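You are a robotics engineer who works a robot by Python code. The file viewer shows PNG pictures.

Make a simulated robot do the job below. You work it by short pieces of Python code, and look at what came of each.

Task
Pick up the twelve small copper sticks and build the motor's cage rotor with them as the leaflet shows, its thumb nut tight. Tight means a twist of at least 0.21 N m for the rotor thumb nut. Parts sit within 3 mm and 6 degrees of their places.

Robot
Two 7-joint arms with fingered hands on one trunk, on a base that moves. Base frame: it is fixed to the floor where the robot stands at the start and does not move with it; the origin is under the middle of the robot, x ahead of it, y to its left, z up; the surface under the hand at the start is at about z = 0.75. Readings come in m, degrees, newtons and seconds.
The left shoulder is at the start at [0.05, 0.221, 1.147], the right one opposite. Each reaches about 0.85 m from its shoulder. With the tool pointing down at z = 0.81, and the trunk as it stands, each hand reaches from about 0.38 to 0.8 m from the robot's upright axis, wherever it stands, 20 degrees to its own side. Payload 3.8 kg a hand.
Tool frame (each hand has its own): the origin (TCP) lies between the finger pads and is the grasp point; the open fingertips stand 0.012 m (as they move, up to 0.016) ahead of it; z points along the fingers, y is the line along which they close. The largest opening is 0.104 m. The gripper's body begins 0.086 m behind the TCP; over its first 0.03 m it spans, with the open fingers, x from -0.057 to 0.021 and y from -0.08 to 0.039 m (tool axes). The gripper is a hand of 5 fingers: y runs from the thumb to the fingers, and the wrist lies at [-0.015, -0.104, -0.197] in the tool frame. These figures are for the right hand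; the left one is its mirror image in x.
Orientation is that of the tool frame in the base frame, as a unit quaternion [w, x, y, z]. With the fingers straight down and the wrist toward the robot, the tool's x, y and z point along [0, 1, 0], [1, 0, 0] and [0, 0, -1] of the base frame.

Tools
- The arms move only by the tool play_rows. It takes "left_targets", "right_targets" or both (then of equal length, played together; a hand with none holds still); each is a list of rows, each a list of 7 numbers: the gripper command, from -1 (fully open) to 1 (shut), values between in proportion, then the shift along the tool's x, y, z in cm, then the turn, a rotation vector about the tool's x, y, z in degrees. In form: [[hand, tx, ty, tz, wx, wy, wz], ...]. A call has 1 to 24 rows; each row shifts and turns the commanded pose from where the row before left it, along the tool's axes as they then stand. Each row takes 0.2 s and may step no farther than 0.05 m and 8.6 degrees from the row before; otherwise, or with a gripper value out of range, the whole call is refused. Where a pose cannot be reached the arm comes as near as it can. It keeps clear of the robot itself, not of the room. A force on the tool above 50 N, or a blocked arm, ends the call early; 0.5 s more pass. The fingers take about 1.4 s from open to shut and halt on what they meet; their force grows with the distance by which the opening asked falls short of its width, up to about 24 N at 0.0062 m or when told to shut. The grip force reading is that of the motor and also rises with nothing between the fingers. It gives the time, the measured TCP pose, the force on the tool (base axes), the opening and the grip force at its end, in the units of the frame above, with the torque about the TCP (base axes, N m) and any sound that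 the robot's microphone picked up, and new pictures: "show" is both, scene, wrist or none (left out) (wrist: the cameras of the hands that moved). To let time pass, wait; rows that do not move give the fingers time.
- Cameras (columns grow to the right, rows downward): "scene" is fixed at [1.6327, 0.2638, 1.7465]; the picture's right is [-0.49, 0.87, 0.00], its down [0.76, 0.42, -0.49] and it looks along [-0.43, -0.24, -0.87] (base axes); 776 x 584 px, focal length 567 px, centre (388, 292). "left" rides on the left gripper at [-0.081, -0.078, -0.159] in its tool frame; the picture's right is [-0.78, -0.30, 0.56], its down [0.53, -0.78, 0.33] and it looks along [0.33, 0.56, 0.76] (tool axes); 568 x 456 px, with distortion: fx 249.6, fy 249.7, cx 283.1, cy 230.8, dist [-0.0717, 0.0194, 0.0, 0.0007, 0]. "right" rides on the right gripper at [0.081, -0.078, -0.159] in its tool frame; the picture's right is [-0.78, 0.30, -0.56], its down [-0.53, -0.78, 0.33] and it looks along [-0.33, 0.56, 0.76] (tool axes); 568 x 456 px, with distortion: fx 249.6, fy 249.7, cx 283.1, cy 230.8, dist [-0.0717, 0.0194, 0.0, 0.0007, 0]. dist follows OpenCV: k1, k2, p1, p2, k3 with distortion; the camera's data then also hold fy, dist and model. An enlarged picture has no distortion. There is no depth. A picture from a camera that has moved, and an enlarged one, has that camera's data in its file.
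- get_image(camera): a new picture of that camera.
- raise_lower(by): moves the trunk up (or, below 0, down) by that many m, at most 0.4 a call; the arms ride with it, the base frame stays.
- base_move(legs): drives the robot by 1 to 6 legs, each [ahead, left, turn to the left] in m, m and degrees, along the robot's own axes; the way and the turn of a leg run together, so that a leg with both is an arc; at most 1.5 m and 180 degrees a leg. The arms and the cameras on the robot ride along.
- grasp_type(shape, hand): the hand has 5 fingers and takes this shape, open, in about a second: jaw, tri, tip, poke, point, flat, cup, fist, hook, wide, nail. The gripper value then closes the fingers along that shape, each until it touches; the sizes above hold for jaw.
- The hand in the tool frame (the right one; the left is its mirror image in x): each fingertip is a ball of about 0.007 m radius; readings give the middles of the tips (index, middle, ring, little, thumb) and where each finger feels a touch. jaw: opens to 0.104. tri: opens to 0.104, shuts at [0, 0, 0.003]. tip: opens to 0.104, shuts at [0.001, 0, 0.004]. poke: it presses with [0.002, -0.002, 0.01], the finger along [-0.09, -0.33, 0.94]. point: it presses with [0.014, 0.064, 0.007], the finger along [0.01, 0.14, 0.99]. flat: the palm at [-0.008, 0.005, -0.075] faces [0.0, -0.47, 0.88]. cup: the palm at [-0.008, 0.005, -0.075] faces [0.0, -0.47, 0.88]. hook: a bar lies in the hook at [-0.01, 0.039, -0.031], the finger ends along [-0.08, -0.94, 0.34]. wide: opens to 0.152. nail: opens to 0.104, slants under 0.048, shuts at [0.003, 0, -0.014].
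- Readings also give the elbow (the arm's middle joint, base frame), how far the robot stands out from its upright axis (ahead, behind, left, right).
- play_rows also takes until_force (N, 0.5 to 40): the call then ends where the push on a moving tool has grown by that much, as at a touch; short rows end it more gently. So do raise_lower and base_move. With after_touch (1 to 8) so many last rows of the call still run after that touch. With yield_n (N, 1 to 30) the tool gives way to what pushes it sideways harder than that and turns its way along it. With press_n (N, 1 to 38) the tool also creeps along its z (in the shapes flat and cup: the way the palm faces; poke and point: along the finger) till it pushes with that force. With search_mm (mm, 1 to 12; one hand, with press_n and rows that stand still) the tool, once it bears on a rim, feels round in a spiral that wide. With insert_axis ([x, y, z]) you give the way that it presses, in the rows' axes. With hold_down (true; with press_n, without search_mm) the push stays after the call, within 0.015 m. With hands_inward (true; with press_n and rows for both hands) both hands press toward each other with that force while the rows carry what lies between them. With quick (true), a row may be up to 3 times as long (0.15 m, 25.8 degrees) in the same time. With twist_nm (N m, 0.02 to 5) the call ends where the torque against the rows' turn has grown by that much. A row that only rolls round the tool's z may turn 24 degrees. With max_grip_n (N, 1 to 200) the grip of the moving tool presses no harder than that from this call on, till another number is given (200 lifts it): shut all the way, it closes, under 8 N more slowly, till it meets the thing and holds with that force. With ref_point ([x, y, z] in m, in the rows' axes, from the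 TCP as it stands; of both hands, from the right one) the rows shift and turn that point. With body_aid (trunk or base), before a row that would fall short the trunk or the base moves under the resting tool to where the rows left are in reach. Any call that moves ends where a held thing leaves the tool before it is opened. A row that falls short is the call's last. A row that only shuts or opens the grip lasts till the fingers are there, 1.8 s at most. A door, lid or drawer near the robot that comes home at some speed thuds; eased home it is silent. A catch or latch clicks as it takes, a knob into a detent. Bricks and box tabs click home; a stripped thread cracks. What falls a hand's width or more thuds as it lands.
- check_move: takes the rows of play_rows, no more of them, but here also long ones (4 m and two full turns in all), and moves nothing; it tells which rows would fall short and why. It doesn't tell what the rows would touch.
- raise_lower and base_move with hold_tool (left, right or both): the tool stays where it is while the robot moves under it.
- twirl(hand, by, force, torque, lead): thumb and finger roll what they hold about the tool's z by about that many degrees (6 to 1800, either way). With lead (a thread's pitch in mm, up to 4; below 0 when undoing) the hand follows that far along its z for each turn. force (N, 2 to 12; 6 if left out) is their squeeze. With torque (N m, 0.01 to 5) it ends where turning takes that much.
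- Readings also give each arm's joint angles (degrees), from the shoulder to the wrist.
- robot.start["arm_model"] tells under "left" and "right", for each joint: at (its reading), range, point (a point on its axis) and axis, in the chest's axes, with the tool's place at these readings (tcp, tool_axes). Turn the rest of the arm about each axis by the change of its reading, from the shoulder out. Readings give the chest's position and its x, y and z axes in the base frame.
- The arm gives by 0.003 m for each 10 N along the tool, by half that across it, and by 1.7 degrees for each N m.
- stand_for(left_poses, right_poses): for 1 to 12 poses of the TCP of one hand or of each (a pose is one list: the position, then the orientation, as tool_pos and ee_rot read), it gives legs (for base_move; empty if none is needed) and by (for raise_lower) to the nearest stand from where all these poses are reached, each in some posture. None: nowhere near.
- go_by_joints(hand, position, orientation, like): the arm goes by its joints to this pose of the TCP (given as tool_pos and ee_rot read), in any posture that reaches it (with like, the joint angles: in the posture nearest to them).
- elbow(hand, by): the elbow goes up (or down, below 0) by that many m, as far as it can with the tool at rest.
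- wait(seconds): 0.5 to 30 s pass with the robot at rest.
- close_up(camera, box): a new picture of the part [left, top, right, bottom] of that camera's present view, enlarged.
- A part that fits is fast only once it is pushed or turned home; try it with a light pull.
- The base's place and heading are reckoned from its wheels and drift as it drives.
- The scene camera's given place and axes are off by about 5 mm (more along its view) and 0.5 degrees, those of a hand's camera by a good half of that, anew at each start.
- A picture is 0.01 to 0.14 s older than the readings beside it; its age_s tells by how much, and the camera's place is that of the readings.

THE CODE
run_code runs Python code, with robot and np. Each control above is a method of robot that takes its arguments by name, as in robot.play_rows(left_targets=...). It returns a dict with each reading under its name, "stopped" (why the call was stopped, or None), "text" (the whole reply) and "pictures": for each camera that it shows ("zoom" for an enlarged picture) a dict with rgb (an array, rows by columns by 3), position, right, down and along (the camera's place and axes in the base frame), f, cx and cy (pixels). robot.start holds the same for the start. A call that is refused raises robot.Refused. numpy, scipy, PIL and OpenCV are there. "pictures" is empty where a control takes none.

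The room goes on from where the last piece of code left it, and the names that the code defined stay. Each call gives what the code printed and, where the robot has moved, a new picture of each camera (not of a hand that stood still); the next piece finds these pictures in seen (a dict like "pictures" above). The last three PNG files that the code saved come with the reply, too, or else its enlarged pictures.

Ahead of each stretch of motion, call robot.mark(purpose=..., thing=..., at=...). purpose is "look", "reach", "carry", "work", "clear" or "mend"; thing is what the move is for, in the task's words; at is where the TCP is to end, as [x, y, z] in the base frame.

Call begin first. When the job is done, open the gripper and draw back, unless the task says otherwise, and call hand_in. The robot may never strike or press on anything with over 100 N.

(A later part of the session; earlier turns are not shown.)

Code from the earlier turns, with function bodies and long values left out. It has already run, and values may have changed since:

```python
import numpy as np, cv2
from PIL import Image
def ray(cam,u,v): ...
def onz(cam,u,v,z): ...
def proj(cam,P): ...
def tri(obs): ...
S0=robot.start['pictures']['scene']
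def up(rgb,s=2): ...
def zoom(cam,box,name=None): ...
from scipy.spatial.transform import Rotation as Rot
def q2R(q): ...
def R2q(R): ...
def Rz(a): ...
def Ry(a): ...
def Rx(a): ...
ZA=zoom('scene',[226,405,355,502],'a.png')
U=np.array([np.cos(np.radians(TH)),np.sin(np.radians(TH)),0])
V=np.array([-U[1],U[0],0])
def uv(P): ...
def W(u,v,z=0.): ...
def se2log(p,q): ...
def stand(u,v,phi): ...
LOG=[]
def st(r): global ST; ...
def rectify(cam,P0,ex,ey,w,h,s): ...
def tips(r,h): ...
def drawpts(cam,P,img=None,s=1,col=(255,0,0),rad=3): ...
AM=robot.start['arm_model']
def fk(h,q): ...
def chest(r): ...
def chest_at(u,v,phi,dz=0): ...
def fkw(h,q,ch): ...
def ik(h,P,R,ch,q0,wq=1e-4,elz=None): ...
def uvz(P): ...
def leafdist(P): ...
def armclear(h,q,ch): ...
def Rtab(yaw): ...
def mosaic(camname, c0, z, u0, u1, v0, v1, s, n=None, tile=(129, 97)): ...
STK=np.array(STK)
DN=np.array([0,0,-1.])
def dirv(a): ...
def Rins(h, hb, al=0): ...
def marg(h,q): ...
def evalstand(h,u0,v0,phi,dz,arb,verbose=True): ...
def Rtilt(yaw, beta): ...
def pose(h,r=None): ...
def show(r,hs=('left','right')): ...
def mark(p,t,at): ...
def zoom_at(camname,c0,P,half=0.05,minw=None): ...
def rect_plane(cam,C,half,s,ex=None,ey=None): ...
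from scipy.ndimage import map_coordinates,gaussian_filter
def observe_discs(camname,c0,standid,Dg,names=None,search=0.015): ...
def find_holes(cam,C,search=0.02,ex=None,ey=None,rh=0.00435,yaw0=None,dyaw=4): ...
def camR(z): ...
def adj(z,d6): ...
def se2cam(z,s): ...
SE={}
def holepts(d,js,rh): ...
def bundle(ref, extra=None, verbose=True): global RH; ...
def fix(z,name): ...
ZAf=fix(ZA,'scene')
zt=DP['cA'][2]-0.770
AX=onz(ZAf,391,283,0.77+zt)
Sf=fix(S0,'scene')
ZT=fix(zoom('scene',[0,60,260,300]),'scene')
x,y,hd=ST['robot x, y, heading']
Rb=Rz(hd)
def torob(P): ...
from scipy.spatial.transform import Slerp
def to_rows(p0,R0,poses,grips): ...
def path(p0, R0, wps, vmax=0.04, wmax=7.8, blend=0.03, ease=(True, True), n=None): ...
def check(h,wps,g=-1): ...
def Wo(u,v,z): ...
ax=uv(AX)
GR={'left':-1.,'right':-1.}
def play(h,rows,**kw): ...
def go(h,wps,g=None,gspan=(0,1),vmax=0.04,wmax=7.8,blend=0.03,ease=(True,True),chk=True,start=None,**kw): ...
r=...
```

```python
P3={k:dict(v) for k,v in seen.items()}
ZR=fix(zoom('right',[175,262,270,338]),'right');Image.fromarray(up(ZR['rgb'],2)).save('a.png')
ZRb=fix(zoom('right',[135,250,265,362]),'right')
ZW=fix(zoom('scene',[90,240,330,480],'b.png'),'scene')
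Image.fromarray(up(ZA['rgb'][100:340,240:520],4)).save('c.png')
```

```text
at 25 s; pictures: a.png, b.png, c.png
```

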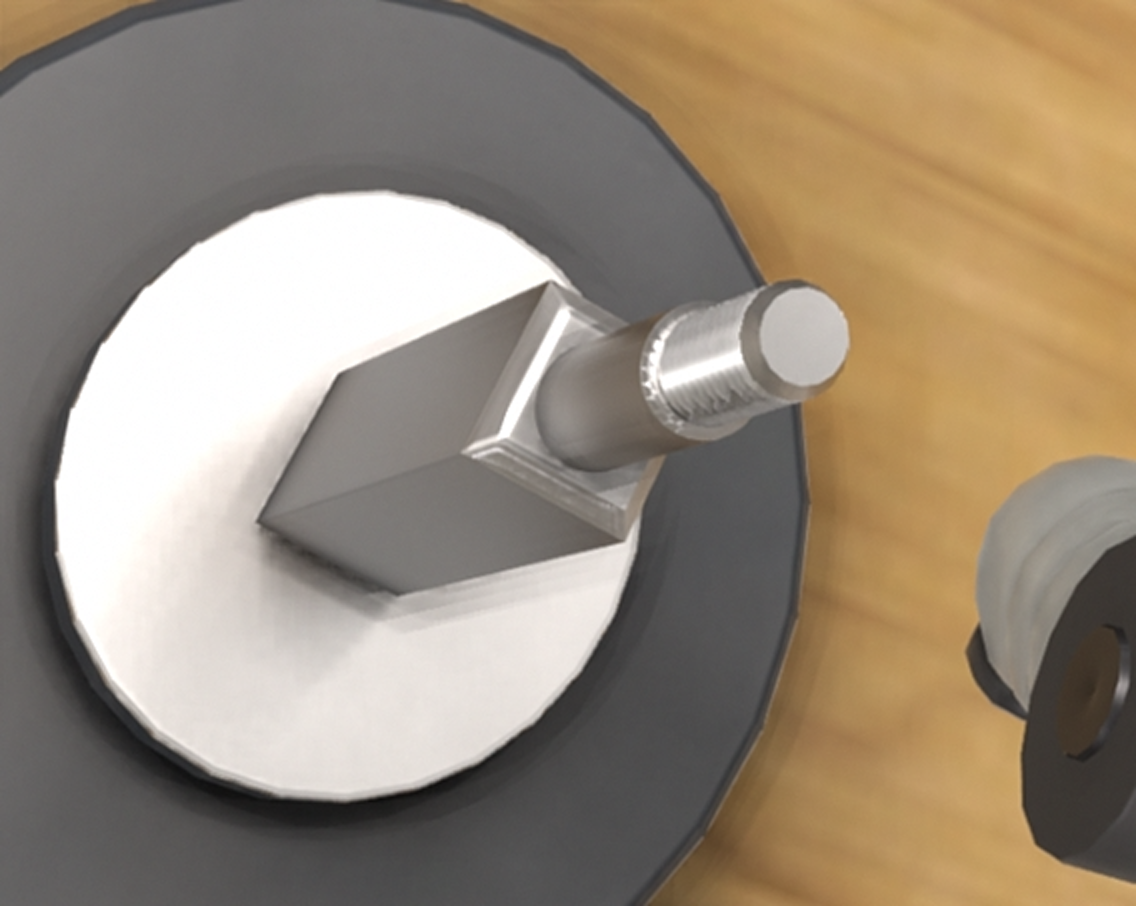

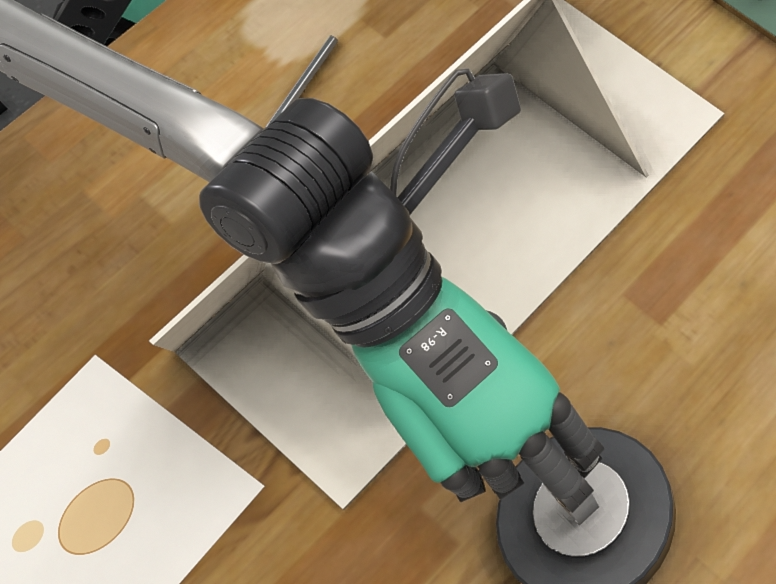

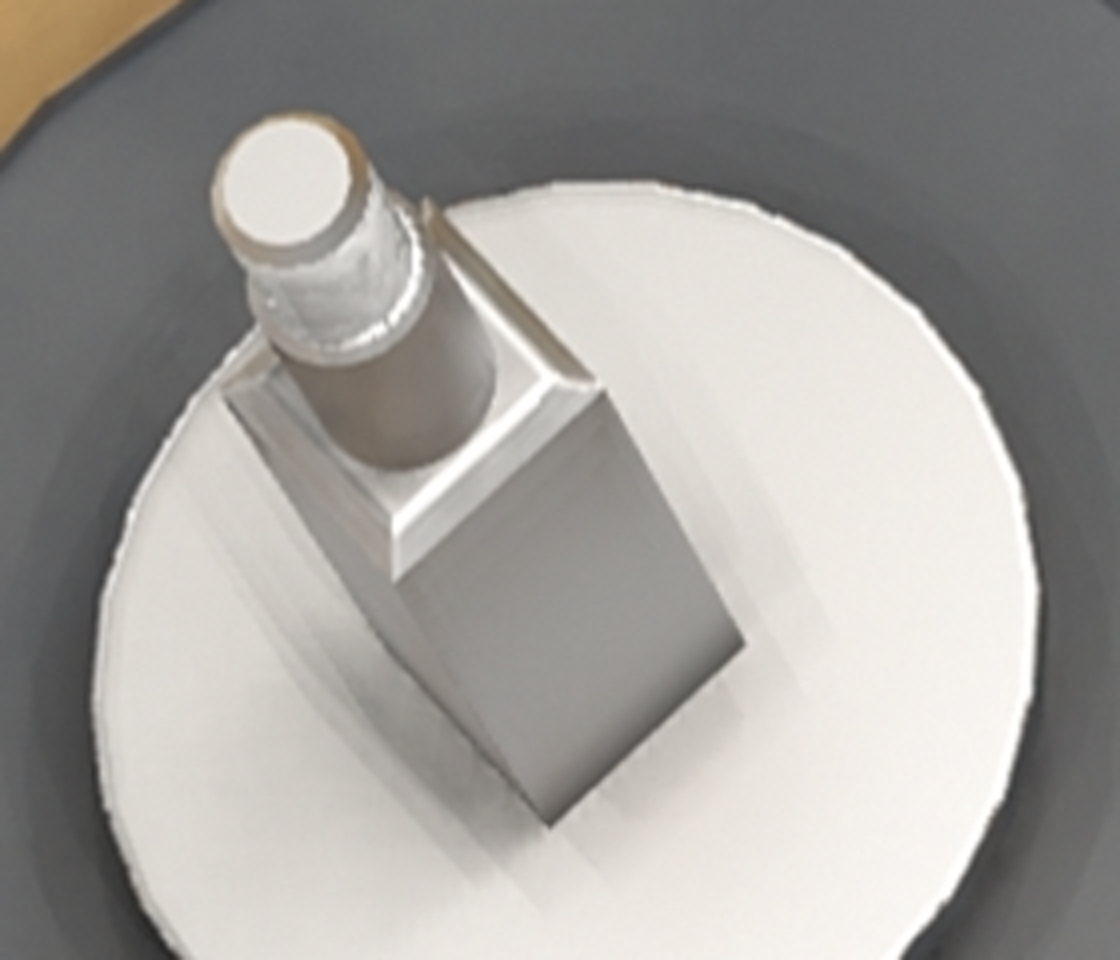

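```python
sc=lambda u,v:(ZAf,240+(u+.5)/4-.5,100+(v+.5)/4-.5);rc=lambda u,v:(ZR,(u+.5)/2-.5,(v+.5)/2-.5)
for n,a,b in [('top',(285,182),(803,337)),('tc -u+v',(610,392),(550,282)),('tc +u-v',(220,395),(625,541)),('bot -u+v',(746,643),(337,375))]:
    X,e=tri([sc(*a),rc(*b)]);print(n,uvz(X),e)
zb=X[2]
cs=[uv(onz(*rc(*p),zb)) for p in [(337,375),(257,522),(395,594)]];print(cs,np.degrees(np.arctan2(*(cs[0]-cs[1])[::-1])),np.degrees(np.arctan2(*(cs[2]-cs[1])[::-1])),np.linalg.norm(cs[0]-cs[1]),np.linalg.norm(cs[2]-cs[1]))
print('leaflet top',uvz(onz(Sf,318,194,1.014)),uvz(onz(Sf,113,380,1.014)))
# clearance with the table's present odometry offset
def to_scene(P):
    s=SE[-1];c=W(0.6,0.4);return c+Rz(-np.degrees(s[2]))@(P-c-np.array([s[0],s[1],0]))-np.array([0,0,0.004])
def from_scene(u,v,z):
    s=SE[-1];c=W(0.6,0.4);return c+Rz(np.degrees(s[2]))@(W(u,v,z)-c)+np.array([s[0],s[1],0])
def armclear(h,q,ch):
    p,R,pts=fkw(h,q,ch);pts=np.array([to_scene(x) for x in pts])
    fa=min(leafdist(pts[3]+s*(pts[5]-pts[3])) for s in np.linspace(0,1,41))
    ua=min(leafdist(pts[1]+s*(pts[3]-pts[1])) for s in np.linspace(0,1,11))
    return [round(float(x),3) for x in (ua,fa,leafdist(pts[5]),leafdist(pts[6]))]
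for z in (0.9,0.87,0.85,0.84):
    q,e=ik('right',W(*ax,z),Rtab(84),chest(ST),ST['right_joint angles']);print(z,np.round(q),round(e,4),armclear('right',q,chest(ST)))
```

```text
top [1.2305 0.5813 0.9031] [0.25, 0.25]
tc -u+v [1.2228 0.5915 0.8552] [0.55, 0.55]
tc +u-v [1.2384 0.5715 0.8556] [0.34, 0.34]
bot -u+v [1.2228 0.5912 0.7907] [0.38, 0.38]
[array([1.2231, 0.591 ]), array([1.221 , 0.5735]), array([1.2383, 0.5712])] 83.19120914297886 -7.31987572988699 0.01765744914784247 0.017459911493843364
leaflet top [0.9121 0.4013 1.014 ] [1.33   0.3925 1.014 ]
0.9 [  49.   67.  -50.   40. -112.   42. -159.] 0.0 [0.289, 0.1, 0.115, 0.119]
0.87 [  49.   62.  -50.   33. -111.   38. -163.] 0.0 [0.278, 0.074, 0.095, 0.112]
0.85 [  50.   58.  -49.   26. -110.   36. -168.] 0.0 [0.27, 0.057, 0.086, 0.113]
0.84 [  55.   57.  -65.   22.  -97.   33. -170.] 0.0007 [0.268, 0.049, 0.082, 0.113]
at 25 s; pictures: none, as the robot has not moved
```

```python
AXo=np.array([1.2306,0.5814]);Rg=Rtab(83)
Pg=W(*AXo,0.849)-Rg@np.array([0,0.0005,0])
r=go('right',[(Pg,Rg)],g=0.05,vmax=0.025)
show(r,['right']);print(r['right_fingertips'],r['chest position'])
ZW=fix(zoom('scene',[90,240,330,480],'b.png'),'scene')
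ZR=fix(zoom('right',[170,200,340,360],'a.png'),'right')
```

```text
t 26.5 stopped None ["right joints allow a turn about the tool's z of: [30.0, 0.0]", 'stops so far: 1']
  right uvz [1.2305 0.5794 0.8485] F [-0.3, -0.6, 0.5] T [-0.02, -0.01, 0.01] open 0.0497 gf 0.0 q [49.0, 59.8, -50.6, 29.1, -109.7, 35.9, -163.8] el [1.2204 0.1614 1.1506]
[[0.0097, 0.0317, 0.0039], [-0.0092, 0.0315, 0.0043], [-0.0247, -0.0069, -0.0552], [-0.0363, -0.0083, -0.0614], [0.0004, -0.0325, 0.0023]] [1.1388, -0.8202, 1.2552]
at 26 s; pictures: scene, right, b.png, a.png
```

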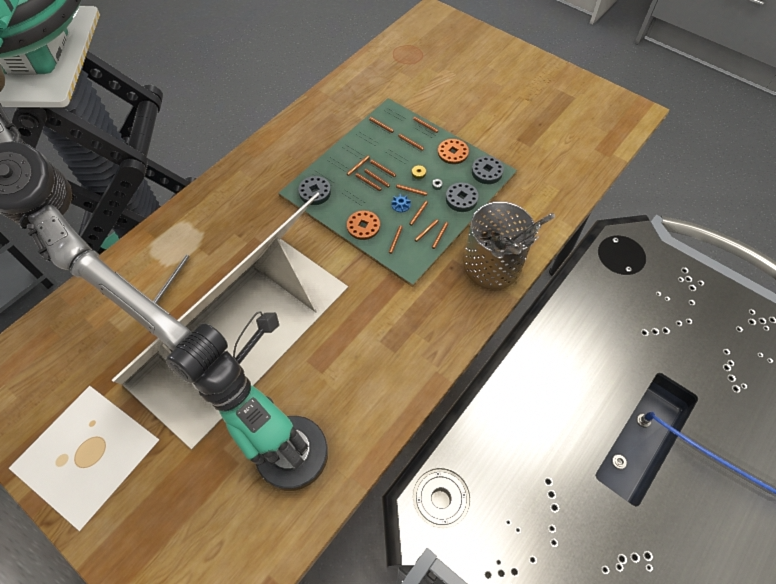

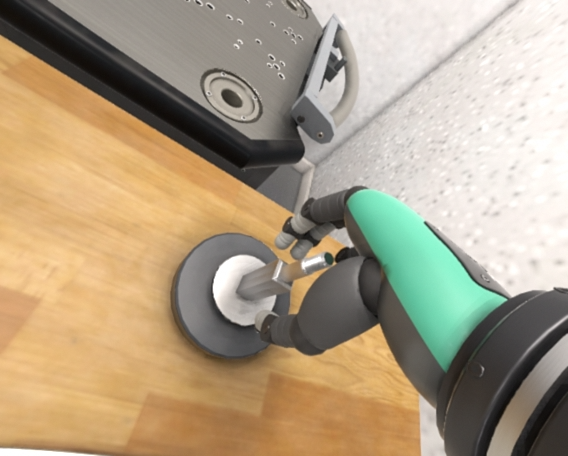

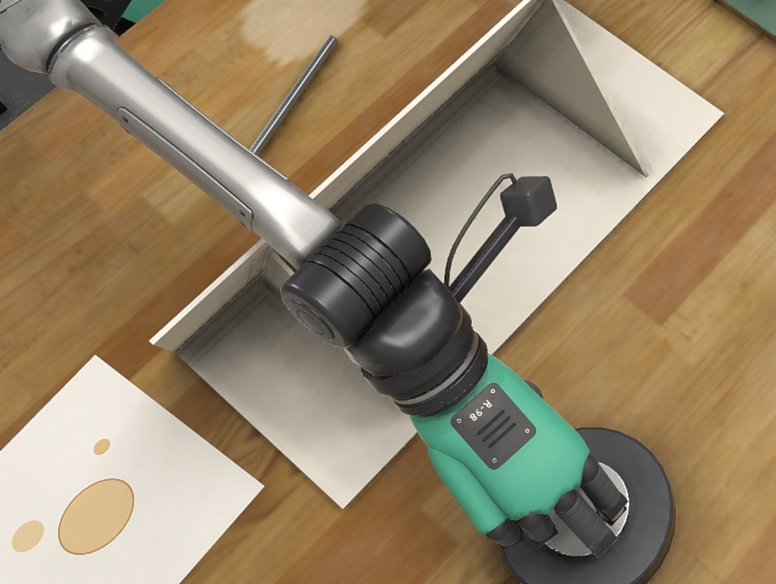

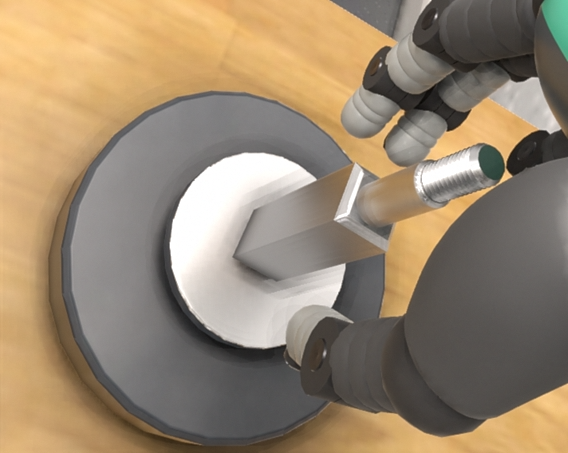

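```python
r=play('right',[[1,0,0,0,0,0,0]]);show(r,['right']);print(r['right_fingertips'])
ZR=fix(zoom('right',[170,200,340,360],'a.png'),'right')
mark('carry','rotor shaft on its stand',W(0.89,0.13,0.85))
r=play('right',[[1,0,0,-0.4,0,0,0]]*4+[[1,0,0,0,0,0,0]]*2,until_force=36);show(r,['right']);print(r['right_fingertips'])
ZR=fix(zoom('right',[170,200,340,360],'b.png'),'right')
```

```text
t 29.8 stopped None ["right joints allow a turn about the tool's z of: [30.0, 0.0]", 'stops so far: 1']
  right uvz [1.2307 0.5794 0.8481] F [0.1, -1.1, -0.8] T [-0.01, -0.02, -0.03] open 0.014 gf 24.3 q [48.9, 59.9, -50.7, 29.2, -109.8, 36.0, -163.6] el [1.2233 0.1627 1.1484]
    right_mean force [0.2, 0.3, 0.05]
    right_touch [[0.0086, 0.0114, 0.0042], [-0.0077, 0.0106, 0.0035], None, None, [0.0001, -0.0067, 0.0016]]
[[0.0096, 0.0163, 0.0042], [-0.0088, 0.0162, 0.0033], [-0.0249, -0.0063, -0.0643], [-0.037, -0.0059, -0.0697], [-0.0002, -0.0111, 0.0027]]
t 31.4 stopped None ["right joints allow a turn about the tool's z of: [40.0, 0.0]", 'stops so far: 1']
  right uvz [1.2319 0.5798 0.8664] F [-0.2, -5.9, -2.9] T [0.04, 0.02, -0.02] open 0.0068 gf 24.0 q [48.3, 63.2, -51.1, 34.6, -110.7, 37.8, -160.0] el [1.2409 0.1631 1.1603]
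    right_mean force [-0.12, -5.99, -4.74]
    right_touch [[0.0062, 0.0076, 0.003], None, None, None, [-0.0012, -0.0029, 0.0021]]
[[0.008, 0.0107, 0.0032], [-0.0089, 0.0023, -0.0006], [-0.0242, -0.0044, -0.0638], [-0.037, -0.004, -0.0716], [-0.0025, -0.0076, 0.0003]]
at 31 s; pictures: scene, right, a.png, b.png
```

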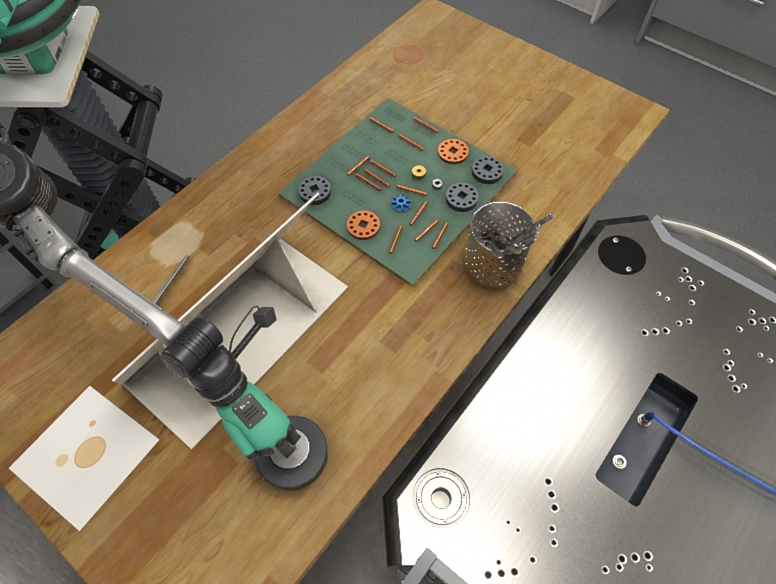

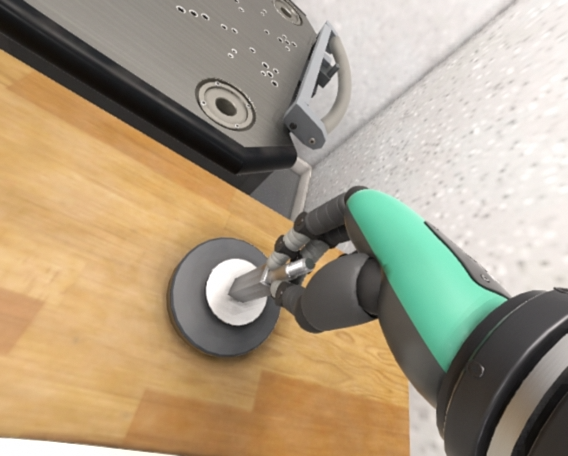

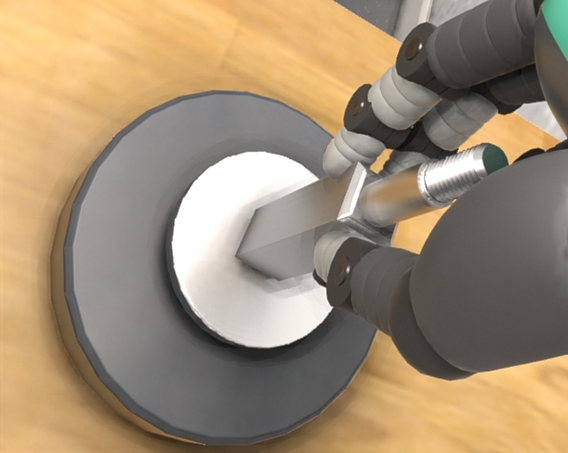

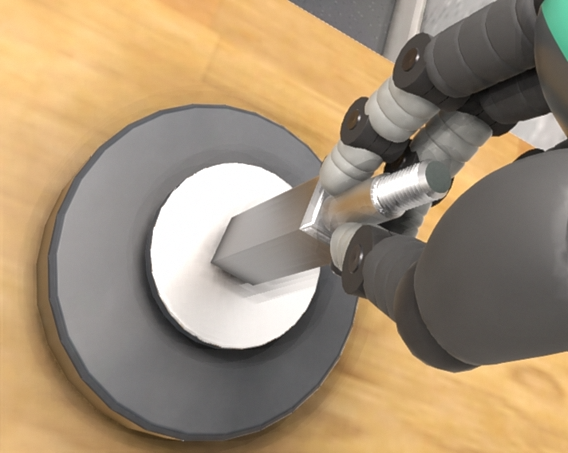

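```python
ZA2=zoom('scene',[226,405,355,502],'a.png')
def circfit(cam,C,r,span,sign=0,angs=None,s=8000):
    an=np.radians(np.arange(0,360,2) if angs is None else np.array(angs));rs=np.arange(r-span,r+span,1/s)
    Pp=C+(np.cos(an)[:,None,None]*U+np.sin(an)[:,None,None]*V)*rs[None,:,None]
    q=proj(cam,Pp.reshape(-1,3));I=gaussian_filter(cam['rgb'].astype(np.float32),(0.6,0.6,0))
    pr=np.stack([map_coordinates(I[...,k],[q[:,1],q[:,0]],order=1).reshape(len(an),-1) for k in range(3)],-1)
    g=np.gradient(pr,axis=1);gr=np.linalg.norm(g,axis=2) if sign==0 else np.clip(sign*g.mean(2),0,None)
    w=np.where(gr>0.6*gr.max(1,keepdims=True),gr,0);re=(w*rs).sum(1)/(w.sum(1)+1e-9)
    return an,re
for z in (ZA,ZA2):
    an,re=circfit(fix(z,'scene'),W(*AXo,0.779),0.064,0.004,angs=np.arange(-10,120,10));print(np.round(re*1000,2))
d=np.abs(ZA['rgb'].astype(int)-ZA2['rgb']).clip(0,60)*4
Image.fromarray(d.astype(np.uint8)).save('b.png')
```

```text
[63.47 61.65 62.4  63.69 62.35 62.29 62.85 60.11 60.3  60.12 61.48 63.72 62.92]
[63.48 61.63 62.39 63.17 62.5  62.34 62.84 60.11 60.31 60.17 61.48 63.7  62.72]
at 31 s; pictures: a.png, b.png
```

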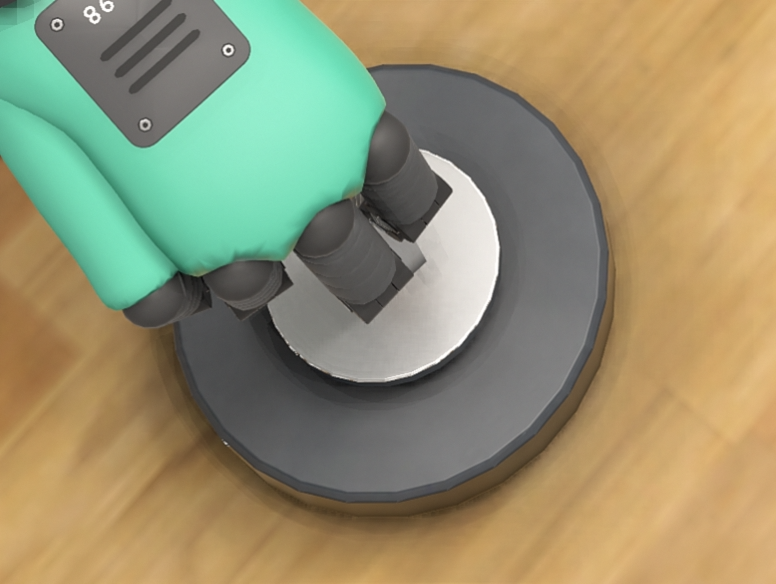

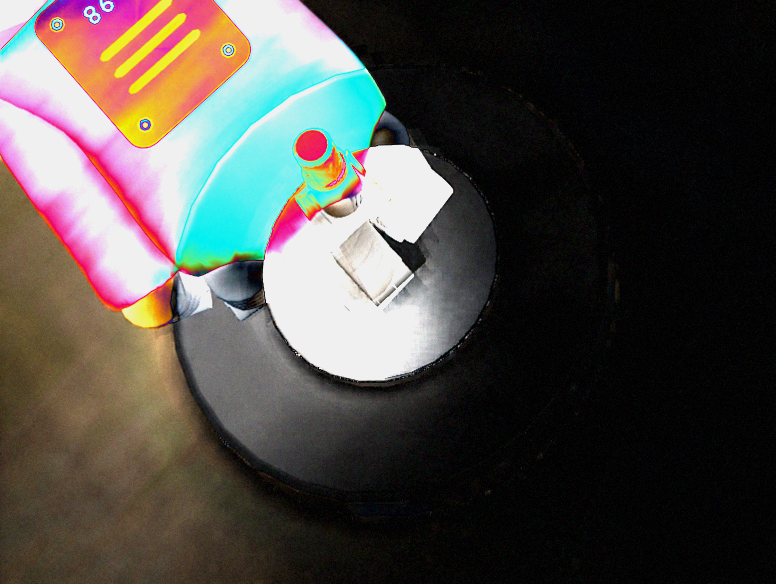

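```python
mark('work','rotor shaft on its stand: light pull to feel whether it is loose',pose('right')[0])
r=play('right',[[1,0,-0.3,0,0,0,0]]*3+[[1,0,0,0,0,0,0]]*2,until_force=24);show(r,['right']);print(r['right_fingertips'])
ZA3=zoom('scene',[226,405,355,502],'a.png')
an,re=circfit(fix(ZA3,'scene'),W(*AXo,0.779),0.064,0.004,angs=np.arange(-10,120,10));print(np.round(re*1000,2))
ZR=fix(zoom('right',[170,200,340,360],'b.png'),'right')
```

```text
t 33.0 stopped None ["right joints allow a turn about the tool's z of: [40.0, 0.0]", 'stops so far: 1']
  right uvz [1.2265 0.5699 0.8668] F [-2.3, -6.2, -0.4] T [-0.02, -0.09, 0.02] open 0.0024 gf 24.1 q [45.0, 66.8, -51.9, 41.8, -111.8, 37.7, -154.0] el [1.2538 0.1497 1.1673]
    right_mean force [0.9, -1.88, -1.02]
    right_touch [[0.0058, 0.0125, -0.0126], None, None, None, None]
[[0.007, 0.0005, 0.001], [-0.0108, 0.0014, -0.0008], [-0.0242, -0.0044, -0.0638], [-0.037, -0.004, -0.0716], [-0.002, 0.0002, -0.0001]]
[63.99 61.63 62.38 63.21 62.32 62.34 62.87 60.11 60.31 60.17 60.12 63.22 62.75]
at 33 s; pictures: scene, right, a.png, b.png
```

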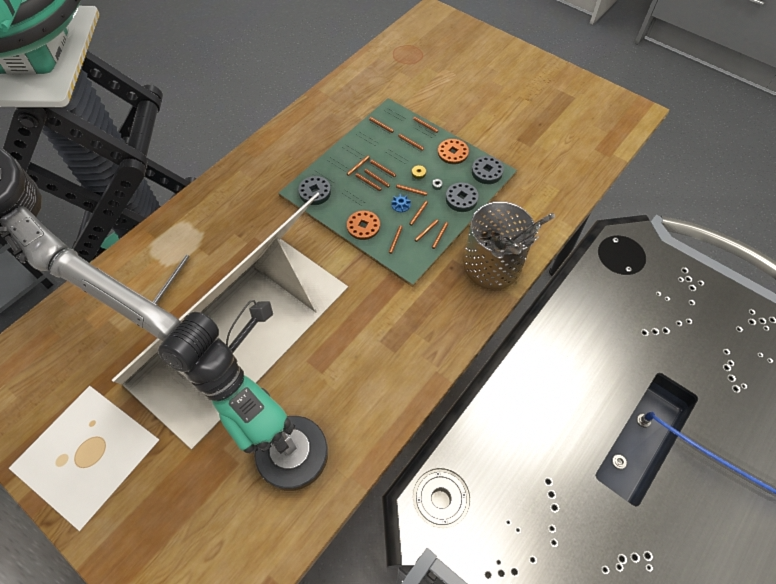

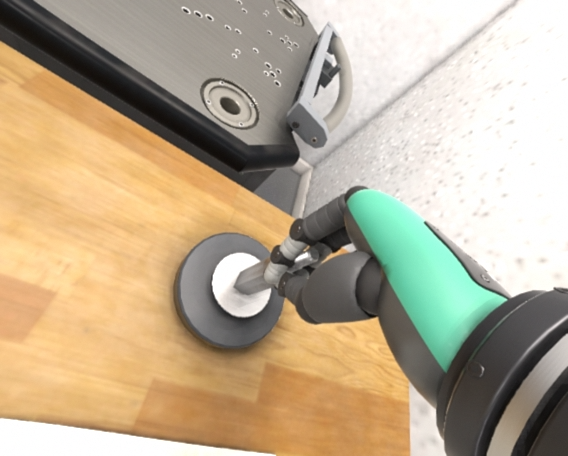

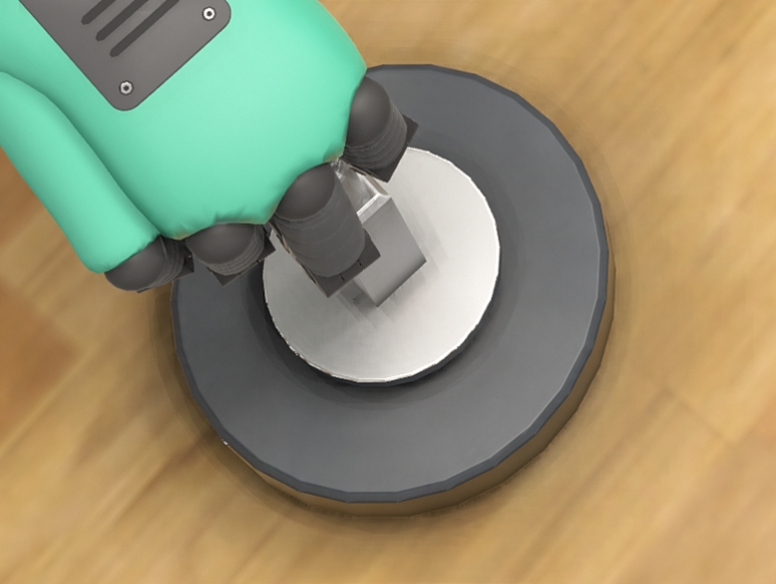

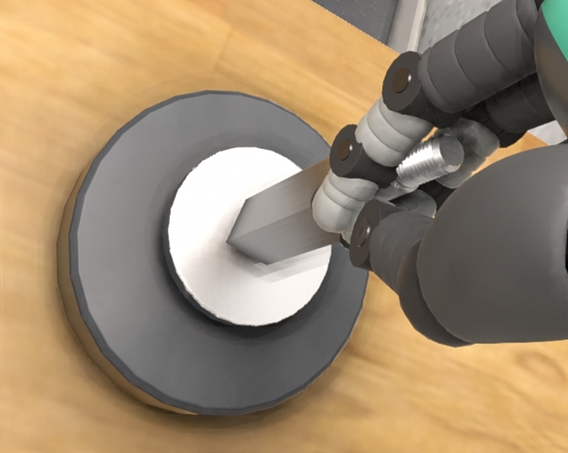

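```python
def rodr(a,t):
    K=np.array([[0,-a[2],a[1]],[a[2],0,-a[0]],[-a[1],a[0],0]]);return np.eye(3)+np.sin(t)*K+(1-np.cos(t))*K@K
_AX={h:[np.array(a)/np.linalg.norm(a) for a in AM[h]['axis']] for h in AM};_PT={h:np.array(AM[h]['point']) for h in AM}
def fkj(h,q,ch):
    m=AM[h];R=ch[1].copy();t=ch[0].copy();pts=np.zeros((7,3));axs=np.zeros((7,3))
    for i in range(7):
        a=_AX[h][i];p=_PT[h][i];pts[i]=R@p+t;axs[i]=R@a
        Ri=rodr(a,np.radians(q[i]-m['at'][i]));t=t+R@(p-Ri@p);R=R@Ri
    P=R@np.array(m['tcp'])+t;Rt=R@np.array(m['tool_axes']).T
    return P,Rt,pts,np.vstack([np.cross(axs,P-pts).T,axs.T])
def swivel(h,pts):
    a=pts[5]-pts[1];a/=np.linalg.norm(a);upv=np.array([0,0,1.])-a*a[2];upv/=np.linalg.norm(upv);out=np.cross(a,upv)*(1 if h=='right' else -1)
    e=pts[3]-pts[1];return np.degrees(np.arctan2(e@upv,e@out))
def ikf(h,P,R,ch,q0,sw=None,it=40):
    rg=np.array(AM[h]['range'],float);q=np.array(q0,float)
    for k in range(it):
        p,Rt,pts,J=fkj(h,q,ch);e=np.concatenate([P-p,0.25*Rot.from_matrix(R@Rt.T).as_rotvec()]);J=J.copy();J[3:]*=0.25
        es=0
        if sw is not None:
            s0=swivel(h,pts);g=np.zeros(7)
            for i in range(4):
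                qq=q.copy();qq[i]+=0.1;g[i]=(swivel(h,fkj(h,qq,ch)[2])-s0)/0.1
            es=np.radians((sw-s0+180)%360-180);J=np.vstack([J,0.05*g]);e=np.append(e,0.05*es)
        if np.linalg.norm(e)<1e-4: break
        act=np.ones(7)
        for _ in range(3):
            Ja=J*act;dq=np.degrees(Ja.T@np.linalg.solve(Ja@Ja.T+1e-4*np.eye(len(e)),e))
            bad=((q<=rg[:,0]+1.01)&(dq<0))|((q>=rg[:,1]-1.01)&(dq>0))
            if not bad.any(): break
            act[bad]=0
        dq*=min(1,20/abs(dq).max());q=np.clip(q+dq,rg[:,0]+1,rg[:,1]-1)
    p,Rt,pts,J=fkj(h,q,ch)
    return q,np.linalg.norm(np.concatenate([P-p,0.25*Rot.from_matrix(R@Rt.T).as_rotvec()])),pts
def chest_at(u,v,phi,dz=0):
    s=stand(u,v,phi);Rb=Rz(s[2])
    return np.array([s[0],s[1],0])+Rb@np.array([0.013-0.29*dz,0.001,1.153+dz]),Rb@Ry(8.1-54*dz)
def Rpick(db,al):
    a=np.radians(al);d=dirv(db);x=DN*np.sin(a)-d*np.cos(a);z=DN*np.cos(a)+d*np.sin(a);return np.stack([x,np.cross(z,x),z],1)
def Rins1(hb,al):
    a=np.radians(al);hz=dirv(hb);x=hz*np.sin(a)-DN*np.cos(a);z=hz*np.cos(a)+DN*np.sin(a);return np.stack([x,np.cross(z,x),z],1)
def clr(pts,sc=False):
    if sc: pts=np.array([to_scene(x) for x in pts])
    else: pts=pts-np.array([0,0,0.004])
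    return min(leafdist(pts[3]+s*(pts[5]-pts[3])) for s in np.linspace(0,1,34)),leafdist(pts[5])
ARB=np.array([1.197,0.6065])
def poselist():
    L=[]
    for i in (0,2,9,4,10,11,8):
        u,v,a=STK[i];L.append(('s%d'%i,W(u,v,0.771)-dirv(a)*0.026,Rpick(a,45)))
    L+=[('gA',W(.46,.514,.774),Rtab(135)),('gC',W(.748,.25,.774),Rtab(120)),('cB',W(.752,.392,.772),Rtab(130))]
    for y in (30,50,70): L.append(('ring%d'%y,W(*ARB,0.798),Rtab(y)))
    for hb in (50,70,90): L.append(('ins%d'%hb,W(*ARB,0.895),Rins1(hb,45)))
    for y in (20,110): L.append(('nut%d'%y,W(*ARB,0.895),Rtab(y)))
    return L
def evalst(u0,v0,phi,dz,sw,flip):
    ch=chest_at(u0,v0,phi,dz);print('stand',u0,v0,phi,dz,'shoulder',uvz(fkj('right',np.zeros(7),ch)[2][1]))
    for n,P,R in poselist():
        q0=[50,90,-60,70,70,-50,30] if flip else [50,90,-60,70,-110,50,-140]
        q,e,pts=ikf('right',P,R,ch,q0,sw,60);print(' %-7s'%n,np.round(q),'err %.3f'%e,'d %.3f'%np.linalg.norm(pts[5]-pts[1]),'clr %.3f %.3f'%clr(pts),'el',uvz(pts[3]))
evalst(0.89,-0.19,168,0.06,10,True)
evalst(0.89,-0.19,168,0.06,10,False)
```

```text
stand 0.89 -0.19 168 0.06 shoulder [0.9014 0.0326 1.2098]
 s0      [ 55.  54. -78.  48.  32. -82.  63.] err 0.000 d 0.590 clr 0.177 0.344 el [0.7965 0.2791 1.0898]
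 s2      [ 27.  71. -57.  87.  23. -91.  72.] err 0.000 d 0.490 clr 0.126 0.259 el [0.8989 0.3072 1.106 ]
 s9      [ 65.  53. -99.  89.   4. -61.  53.] err 0.000 d 0.485 clr 0.196 0.391 el [0.7784 0.2782 1.1063]
 s4      [  98.   95. -146.  108.  -37.  -29.   70.] err 0.008 d 0.414 clr 0.109 0.136 el [0.9675 0.3175 1.1849]
 s10     [  68.   43.  -99.   72.   58. -110.  100.] err 0.000 d 0.538 clr 0.237 0.443 el [0.7377 0.2499 1.0996]
 s11     [  68.   53. -111.  107.    1.  -77.   63.] err 0.000 d 0.419 clr 0.198 0.373 el [0.7782 0.2807 1.1126]
 s8      [-30.  73. -19. 123. -24. -62.  53.] err 0.000 d 0.350 clr 0.156 0.210 el [0.988  0.2972 1.117 ]
 gA      [ 61.  56. -79.  43.  70. -31.  32.] err 0.000 d 0.599 clr 0.180 0.342 el [0.7938 0.2874 1.1114]
 gC      [  93.  107. -146.  137.   -0.  -64.  116.] err 0.005 d 0.285 clr 0.192 0.208 el [1.029  0.2961 1.188 ]
 cB      [ 111.  128. -142.  115.   23.  -37.   64.] err 0.000 d 0.383 clr 0.078 0.079 el [1.0991 0.2383 1.141 ]
 ring30  [ 119.  129. -128.   48.   50.  -54.   82.] err 0.000 d 0.591 clr 0.032 0.127 el [1.0918 0.2393 1.1251]
 ring50  [ 116.  135. -124.   53.   54.  -42.   62.] err 0.000 d 0.581 clr 0.023 0.102 el [1.115  0.2163 1.1276]
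 ring70  [ 115.  138. -123.   51.   72.  -32.   28.] err 0.000 d 0.585 clr 0.018 0.089 el [1.1234 0.2056 1.1267]
 ins50   [ 119.  125. -125.   58.   32.  -89.  171.] err 0.003 d 0.572 clr 0.059 0.145 el [1.0774 0.2548 1.1338]
 ins70   [ 108.  137. -120.   76.   27.  -76.  167.] err 0.000 d 0.525 clr 0.043 0.086 el [1.1289 0.2087 1.1515]
 ins90   [ 103.  146. -119.   84.   22.  -57.  158.] err 0.001 d 0.502 clr 0.027 0.043 el [1.1581 0.167  1.1628]
 nut20   [ 103.  129. -111.   57.   55.  -70.   88.] err 0.000 d 0.574 clr 0.111 0.161 el [1.1082 0.238  1.1755]
 nut110  [ 105.  135. -110.   40.  124.  -49.  -51.] err 0.000 d 0.603 clr 0.100 0.125 el [1.1265 0.2162 1.1677]
stand 0.89 -0.19 168 0.06 shoulder [0.9014 0.0326 1.2098]
 s0      [  55.   54.  -78.   48. -148.   82. -117.] err 0.000 d 0.590 clr 0.177 0.344 el [0.7963 0.279  1.0897]
 s2      [  27.   71.  -57.   87. -157.   91. -108.] err 0.000 d 0.490 clr 0.126 0.259 el [0.8988 0.3071 1.1059]
 s9      [  85.   46. -126.   87. -163.   59. -117.] err 0.014 d 0.490 clr 0.254 0.406 el [0.7334 0.2672 1.1559]
 s4      [ 113.  107. -146.  108. -163.   15. -171.] err 0.050 d 0.412 clr 0.100 0.137 el [1.0196 0.2973 1.164 ]
 s10     [  68.   43.  -99.   72. -122.  110.  -80.] err 0.000 d 0.538 clr 0.237 0.443 el [0.7376 0.2498 1.0995]
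 s11     [  92.   41. -139.  106. -163.   76. -102.] err 0.014 d 0.423 clr 0.288 0.389 el [0.71   0.2525 1.1755]
 s8      [ 100.   67. -146.  119. -163.   71. -115.] err 0.080 d 0.366 clr 0.207 0.291 el [0.8292 0.3168 1.197 ]
 gA      [  61.   56.  -79.   43. -110.   31. -148.] err 0.000 d 0.599 clr 0.181 0.342 el [0.7937 0.2873 1.1115]
 gC      [ 103.  112. -146.  135. -163.   63.  -81.] err 0.039 d 0.296 clr 0.184 0.206 el [1.0469 0.2846 1.1713]
 cB      [ 111.  128. -142.  115. -157.   37. -116.] err 0.000 d 0.383 clr 0.078 0.079 el [1.099  0.2385 1.1411]
 ring30  [ 119.  129. -128.   47. -130.   54.  -98.] err 0.000 d 0.592 clr 0.032 0.127 el [1.0916 0.2395 1.1251]
 ring50  [ 116.  135. -124.   53. -126.   42. -118.] err 0.000 d 0.581 clr 0.024 0.103 el [1.1149 0.2164 1.1276]
 ring70  [ 115.  138. -123.   51. -108.   32. -152.] err 0.000 d 0.585 clr 0.018 0.089 el [1.1233 0.2057 1.1267]
 ins50   [ 116.  124. -126.   58. -144.   88.   -6.] err 0.000 d 0.571 clr 0.062 0.143 el [1.0781 0.2575 1.1437]
 ins70   [ 108.  136. -120.   76. -153.   76.  -13.] err 0.000 d 0.525 clr 0.043 0.086 el [1.1288 0.2088 1.1516]
 ins90   [ 103.  146. -119.   84. -158.   57.  -22.] err 0.001 d 0.502 clr 0.027 0.043 el [1.158  0.167  1.1627]
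 nut20   [ 103.  129. -111.   57. -125.   70.  -92.] err 0.000 d 0.574 clr 0.111 0.161 el [1.1081 0.2381 1.1755]
 nut110  [  80.  142. -120.   75.  -85.   15. -171.] err 0.085 d 0.528 clr 0.086 0.086 el [1.1483 0.1858 1.2513]
at 33 s; pictures: none, as the robot has not moved
```

```python
def track(h,poses,ch,q):
    out=[]
    for P,R in poses:
        q,e,pts=ikf(h,P,R,ch,q,None,12);out.append((q,e,pts))
    return out
i0=[i for i,l in enumerate(LOG) if l['right_shape']=='tri'][0]
l0,l1,l2=LOG[i0:i0+3]
ps,_=path(*pose('right',l0),[(W(1.13,0.49,1.075),Rtab(95)),(W(*ax,1.05),Rtab(84)),(W(*ax,0.965),Rtab(84))],0.02,4)
o=track('right',ps,chest(l0),l0['right_joint angles']);print(np.round(o[-1][0],1),l1['right_joint angles'])
def simcycle(ch,q,name,Pp,Rp,Pa,Ra,verbose=True):
    Rm=Slerp([0,1],Rot.from_matrix([Rp,Ra]))
    wps=[(Pp+[0,0,0.08],Rp),(W(0.76,0.47,0.95),Rm(0.6).as_matrix()),(W(0.95,0.58,0.96),Rm(0.95).as_matrix()),(np.array([Pa[0],Pa[1],0.96]),Ra),(Pa,Ra)]
    back=wps[-2::-1]+[(Pp,Rp)]
    p,R,_,_=fkj('right',q,ch);ps,_=path(p,R,back,0.03,6);o1=track('right',ps,ch,q)
    ps,_=path(Pp,Rp,wps,0.03,6);o2=track('right',ps,ch,o1[-1][0])
    al=o1+o2
    if verbose: print('%-6s'%name,'pick',np.round(o1[-1][0]),'%.3f'%o1[-1][1],'put',np.round(o2[-1][0]),'%.3f'%o2[-1][1],'maxerr %.3f'%max(x[1] for x in al),'clr put %.3f min %.3f'%(clr(o2[-1][2])[0],min(clr(x[2])[0] for x in al)),'elz %.2f'%o2[-1][2][3][2])
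    return o2[-1][0]
def simall(u0,v0,phi,dz,q0):
    ch=chest_at(u0,v0,phi,dz);print('stand',u0,v0,phi,dz)
    q,e,pts=ikf('right',W(*ARB,0.96),Rtab(50),ch,q0,25,80);print(np.round(q),e)
    for n,(u,v),y1,y2,z in [('cA',(.46,.419),145,49,0.80),('gA',(.46,.514),140,44,0.812),('gC',(.748,.25),120,46,0.83)]:
        q=simcycle(ch,q,n,W(u,v,0.774),Rtab(y1),W(*ARB,z),Rtab(y2))
    for i in (11,9,8,4,10,2,0):
        u,v,a=STK[i];q=simcycle(ch,q,'s%d'%i,W(u,v,0.771)-dirv(a)*0.026,Rpick(a,45),W(*ARB,0.895),Rins1(62,45))
simall(0.89,-0.205,168,0.06,[100,120,-110,60,50,-50,70])
simall(0.86,-0.205,168,0.03,[100,120,-110,60,50,-50,70])
```

```text
[  53.7   73.5  -50.7   48.9 -112.7   49.5 -156.4] [53.0, 73.3, -49.8, 48.7, -113.3, 49.6, -156.6]
stand 0.89 -0.205 168 0.06
[  82.  135. -105.   65.   76.  -49.   60.] 2.869006690355543e-06
cA     pick [ 63.  65. -88.  67.  58. -30.  47.] 0.000 put [ 106.  125. -138.   46.   73.  -34.   66.] 0.000 maxerr 0.000 clr put 0.036 min 0.036 elz 1.16
gA     pick [ 61.  52. -76.  32.  84. -29.  10.] 0.000 put [ 102.  123. -137.   48.   75.  -37.   73.] 0.000 maxerr 0.000 clr put 0.049 min 0.047 elz 1.17
gC     pick [  51.  100. -109.  135.   -1.  -62.  129.] 0.000 put [  92.  122. -134.   52.   81.  -34.   72.] 0.000 maxerr 0.013 clr put 0.065 min 0.060 elz 1.20
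s11    pick [ 111.  142. -146.  141.  163.   21.  171.] 0.278 put [-65. 111. -58.  65. 144. -27. 171.] 0.000 maxerr 0.318 clr put 0.081 min 0.002 elz 1.22
s9     pick [ 121.  139. -146.  131.  163.   17.  171.] 0.304 put [-65. 111. -58.  65. 144. -27. 171.] 0.000 maxerr 0.306 clr put 0.081 min 0.077 elz 1.22
s8     pick [ 112.  146. -146.  132.  163.   21.  171.] 0.178 put [-65. 111. -58.  65. 144. -27. 171.] 0.000 maxerr 0.187 clr put 0.081 min 0.081 elz 1.22
s4     pick [ 123.  146. -146.  113.  163.   -2.  171.] 0.138 put [-65. 111. -58.  65. 144. -27. 171.] 0.000 maxerr 0.168 clr put 0.081 min 0.048 elz 1.22
s10    pick [-65. 146.  15.  93.  96. -73. 110.] 0.067 put [-65. 111. -58.  65. 144. -27. 171.] 0.000 maxerr 0.067 clr put 0.081 min 0.081 elz 1.22
s2     pick [-65. 146. -13.  93.  74. -47. 107.] 0.029 put [-65. 111. -58.  65. 144. -27. 171.] 0.000 maxerr 0.053 clr put 0.081 min 0.081 elz 1.22
s0     pick [-65. 143. -12.  64.  91. -52.  93.] 0.168 put [-65. 111. -58.  65. 144. -27. 171.] 0.000 maxerr 0.168 clr put 0.081 min 0.081 elz 1.22
stand 0.86 -0.205 168 0.03
[  82.  137. -103.   58.   83.  -49.   50.] 1.0009953148058976e-05
cA     pick [ 58.  76. -78.  80.  54. -33.  49.] 0.000 put [ 105.  127. -132.   43.   81.  -35.   55.] 0.000 maxerr 0.000 clr put 0.029 min 0.029 elz 1.14
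gA     pick [ 56.  67. -69.  55.  72. -32.  23.] 0.000 put [  98.  125. -133.   45.   84.  -36.   63.] 0.000 maxerr 0.000 clr put 0.044 min 0.041 elz 1.15
gC     pick [  41.  110. -102.  142.   -6.  -59.  132.] 0.000 put [  78.  118. -140.   48.  113.  -26.   57.] 0.000 maxerr 0.042 clr put 0.067 min 0.055 elz 1.20
s11    pick [ 112.  146. -146.  143.  163.   21.  171.] 0.241 put [-52. 109. -72.  65. 148. -25. 164.] 0.000 maxerr 0.241 clr put 0.077 min 0.069 elz 1.21
s9     pick [ 124.  144. -146.  133.  163.   18.  171.] 0.265 put [-52. 109. -72.  65. 148. -25. 164.] 0.000 maxerr 0.298 clr put 0.077 min 0.077 elz 1.21
s8     pick [ 112.  146. -146.  136.  163.   28.  171.] 0.152 put [-52. 109. -72.  65. 148. -25. 164.] 0.000 maxerr 0.179 clr put 0.077 min 0.077 elz 1.21
s4     pick [ 123.  146. -146.  116.  163.    2.  171.] 0.106 put [-51. 109. -72.  65. 147. -25. 164.] 0.000 maxerr 0.163 clr put 0.078 min 0.051 elz 1.21
s10    pick [-65. 146.  16.  94.  96. -79. 111.] 0.026 put [-43. 108. -76.  65. 139. -26. 168.] 0.000 maxerr 0.026 clr put 0.079 min 0.079 elz 1.21
s2     pick [-61. 142. -13.  96.  69. -52. 108.] 0.000 put [-45. 108. -75.  65. 141. -26. 168.] 0.000 maxerr 0.018 clr put 0.079 min 0.079 elz 1.21
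s0     pick [-65. 129.   6.  68.  74. -62.  86.] 0.077 put [-44. 108. -75.  65. 140. -26. 168.] 0.000 maxerr 0.077 clr put 0.079 min 0.079 elz 1.21
at 33 s; pictures: none, as the robot has not moved
```

```python
RG0=np.array(AM['right']['range'],float)
def table(ch,items,sws=(-40,-20,0,20,40)):
    AM['right']['range']=[[-999,999],[-999,999],[-999,999],[2,144],[-999,999],[-999,999],[-999,999]]
    try:
        for n,P,R in items:
            s='%-8s'%n;q=np.array([50,70,-60,70,-110,50,-140.])
            for sw in sws:
                q,e,pts=ikf('right',P,R,ch,q,sw,80)
                w=q[4:].copy()
                if w[1]<0: w=np.array([w[0]+180,-w[1],w[2]+180])
                w[0]=(w[0]+270)%360-270;w[2]=(w[2]+270)%360-270
                s+=' | %4d %4d %4d c%.3f%s'%(*w,clr(pts)[0],'!' if e>0.002 else ' ')
            print(s,'d %.3f'%np.linalg.norm(pts[5]-pts[1]))
    finally: AM['right']['range']=RG0.tolist()
ch=chest_at(0.88,-0.205,168,0.06)
items=[('s%d'%i,W(*STK[i,:2],0.771)-dirv(STK[i,2])*0.026,Rpick(STK[i,2],45)) for i in (0,2,3,10,9,11,8,4)]
items+=[('ins%d'%hb,W(*ARB,0.895),Rins1(hb,45)) for hb in (40,55,70,85)]+[('ring%d'%y,W(*ARB,0.80),Rtab(y)) for y in (35,50)]+[('nut%d'%y,W(*ARB,0.895),Rtab(y)) for y in (0,50,100)]
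items+=[('gA',W(.46,.514,.774),Rtab(135)),('gC',W(.748,.25,.774),Rtab(120)),('gC2',W(.748,.25,.774),Rtab(60)),('cB',W(.752,.392,.772),Rtab(130))]
table(ch,items)
```

```text
s0       | -192   82 -137 c0.186  | -175   82 -129 c0.180  | -157   81 -122 c0.184  | -140   77 -116 c0.197  | -122   71 -110 c0.218  d 0.594
s2       | -196   90 -141 c0.140  | -181   92 -128 c0.129  | -165   90 -115 c0.129  | -150   85 -103 c0.145  | -136   78  -93 c0.178  d 0.493
s3       | -190   95 -130 c0.190  | -171   95 -121 c0.183  | -153   93 -113 c0.190  | -135   87 -106 c0.210  | -117   80 -100 c0.242  d 0.574
s10      | -178  123 -107 c0.208  | -154  120  -95 c0.206  | -133  114  -84 c0.224  | -114  104  -78 c0.260  |  -97   94  -74 c0.310  d 0.534
s9       | -194   56 -166 c0.176  | -187   59 -151 c0.166  | -180   59 -135 c0.182  | -173   59 -120 c0.226  | -166   56 -104 c0.289  d 0.482
s11      | -201   68 -157 c0.172  | -193   72 -142 c0.155  | -185   75 -126 c0.175  | -176   75 -110 c0.232  | -167   73  -94 c0.309  d 0.414
s8       | -199   41 -179 c0.196  | -204   47 -157 c0.185  | -205   54 -137 c0.175  | -203   61 -120 c0.170  | -199   67 -103 c0.177  d 0.352
s4       | -135   29 -251 c0.112  | -147   19 -223 c0.104  | -180   15 -174 c0.101  | -213   20 -127 c0.104  | -225   29  -99 c0.113  d 0.426
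ins40    | -187   89  -21 c0.045  | -168   89  -16 c0.053  | -149   87  -11 c0.062  | -129   84   -8 c0.070  | -110   80   -5 c0.078  d 0.614
ins55    | -189   87  -31 c0.020  | -171   87  -22 c0.033  | -154   84  -14 c0.048  | -137   79   -6 c0.063  | -120   73    0 c0.076  d 0.574
ins70    | -188   77  -42 c0.013  | -173   78  -31 c0.023  | -159   75  -20 c0.036  | -145   70  -10 c0.048  | -131   63   -1 c0.058  d 0.541
ins85    | -183   65  -55 c0.010  | -172   64  -42 c0.017  | -162   62  -29 c0.025  | -152   57  -16 c0.033  | -143   51   -4 c0.039  d 0.521
ring35   | -163   57 -123 c0.009  | -148   55 -116 c0.016  | -133   51 -110 c0.025  | -117   46 -105 c0.035  | -101   40 -102 c0.044  d 0.604
ring50   | -155   51 -141 c0.005  | -142   48 -134 c0.011  | -128   43 -127 c0.019  | -113   37 -121 c0.029  |  -97   30 -118 c0.037  d 0.597
nut0     | -167   80  -96 c0.101  | -149   78  -92 c0.105  | -129   76  -90 c0.111  | -110   73  -88 c0.116  |  -91   69  -87 c0.121  d 0.619
nut50    | -152   65 -142 c0.073  | -138   60 -133 c0.085  | -125   53 -126 c0.096  | -110   45 -120 c0.106  |  -95   36 -117 c0.114  d 0.571
nut100   | -110   59 -216 c0.083  |  -91   53 -215 c0.089  |  -72   47 -216 c0.095  |  -49   42 -220 c0.101  |  -25   38 -228 c0.105  d 0.606
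gA       | -141   42 -168 c0.191  | -127   38 -161 c0.186  | -113   32 -156 c0.190  |  -96   26 -152 c0.201  |  -77   20 -153 c0.218  d 0.604
gC       | -180   58 -131 c0.207  | -181   59 -111 c0.206  | -181   59  -90 c0.203  | -182   60  -70 c0.200  | -182   61  -50 c0.199  d 0.292
gC2      | -180  109  -61 c0.211  | -163  107  -43 c0.180  | -149  100  -27 c0.167  | -137   90  -14 c0.185  | -128   77   -2 c0.225  d 0.329
cB       | -149   54 -169 c0.079  | -147   46 -152 c0.079  | -150   38 -132 c0.078  | -158   31 -107 c0.079  | -173   27  -75 c0.079  d 0.392
at 33 s; pictures: none, as the robot has not moved
```

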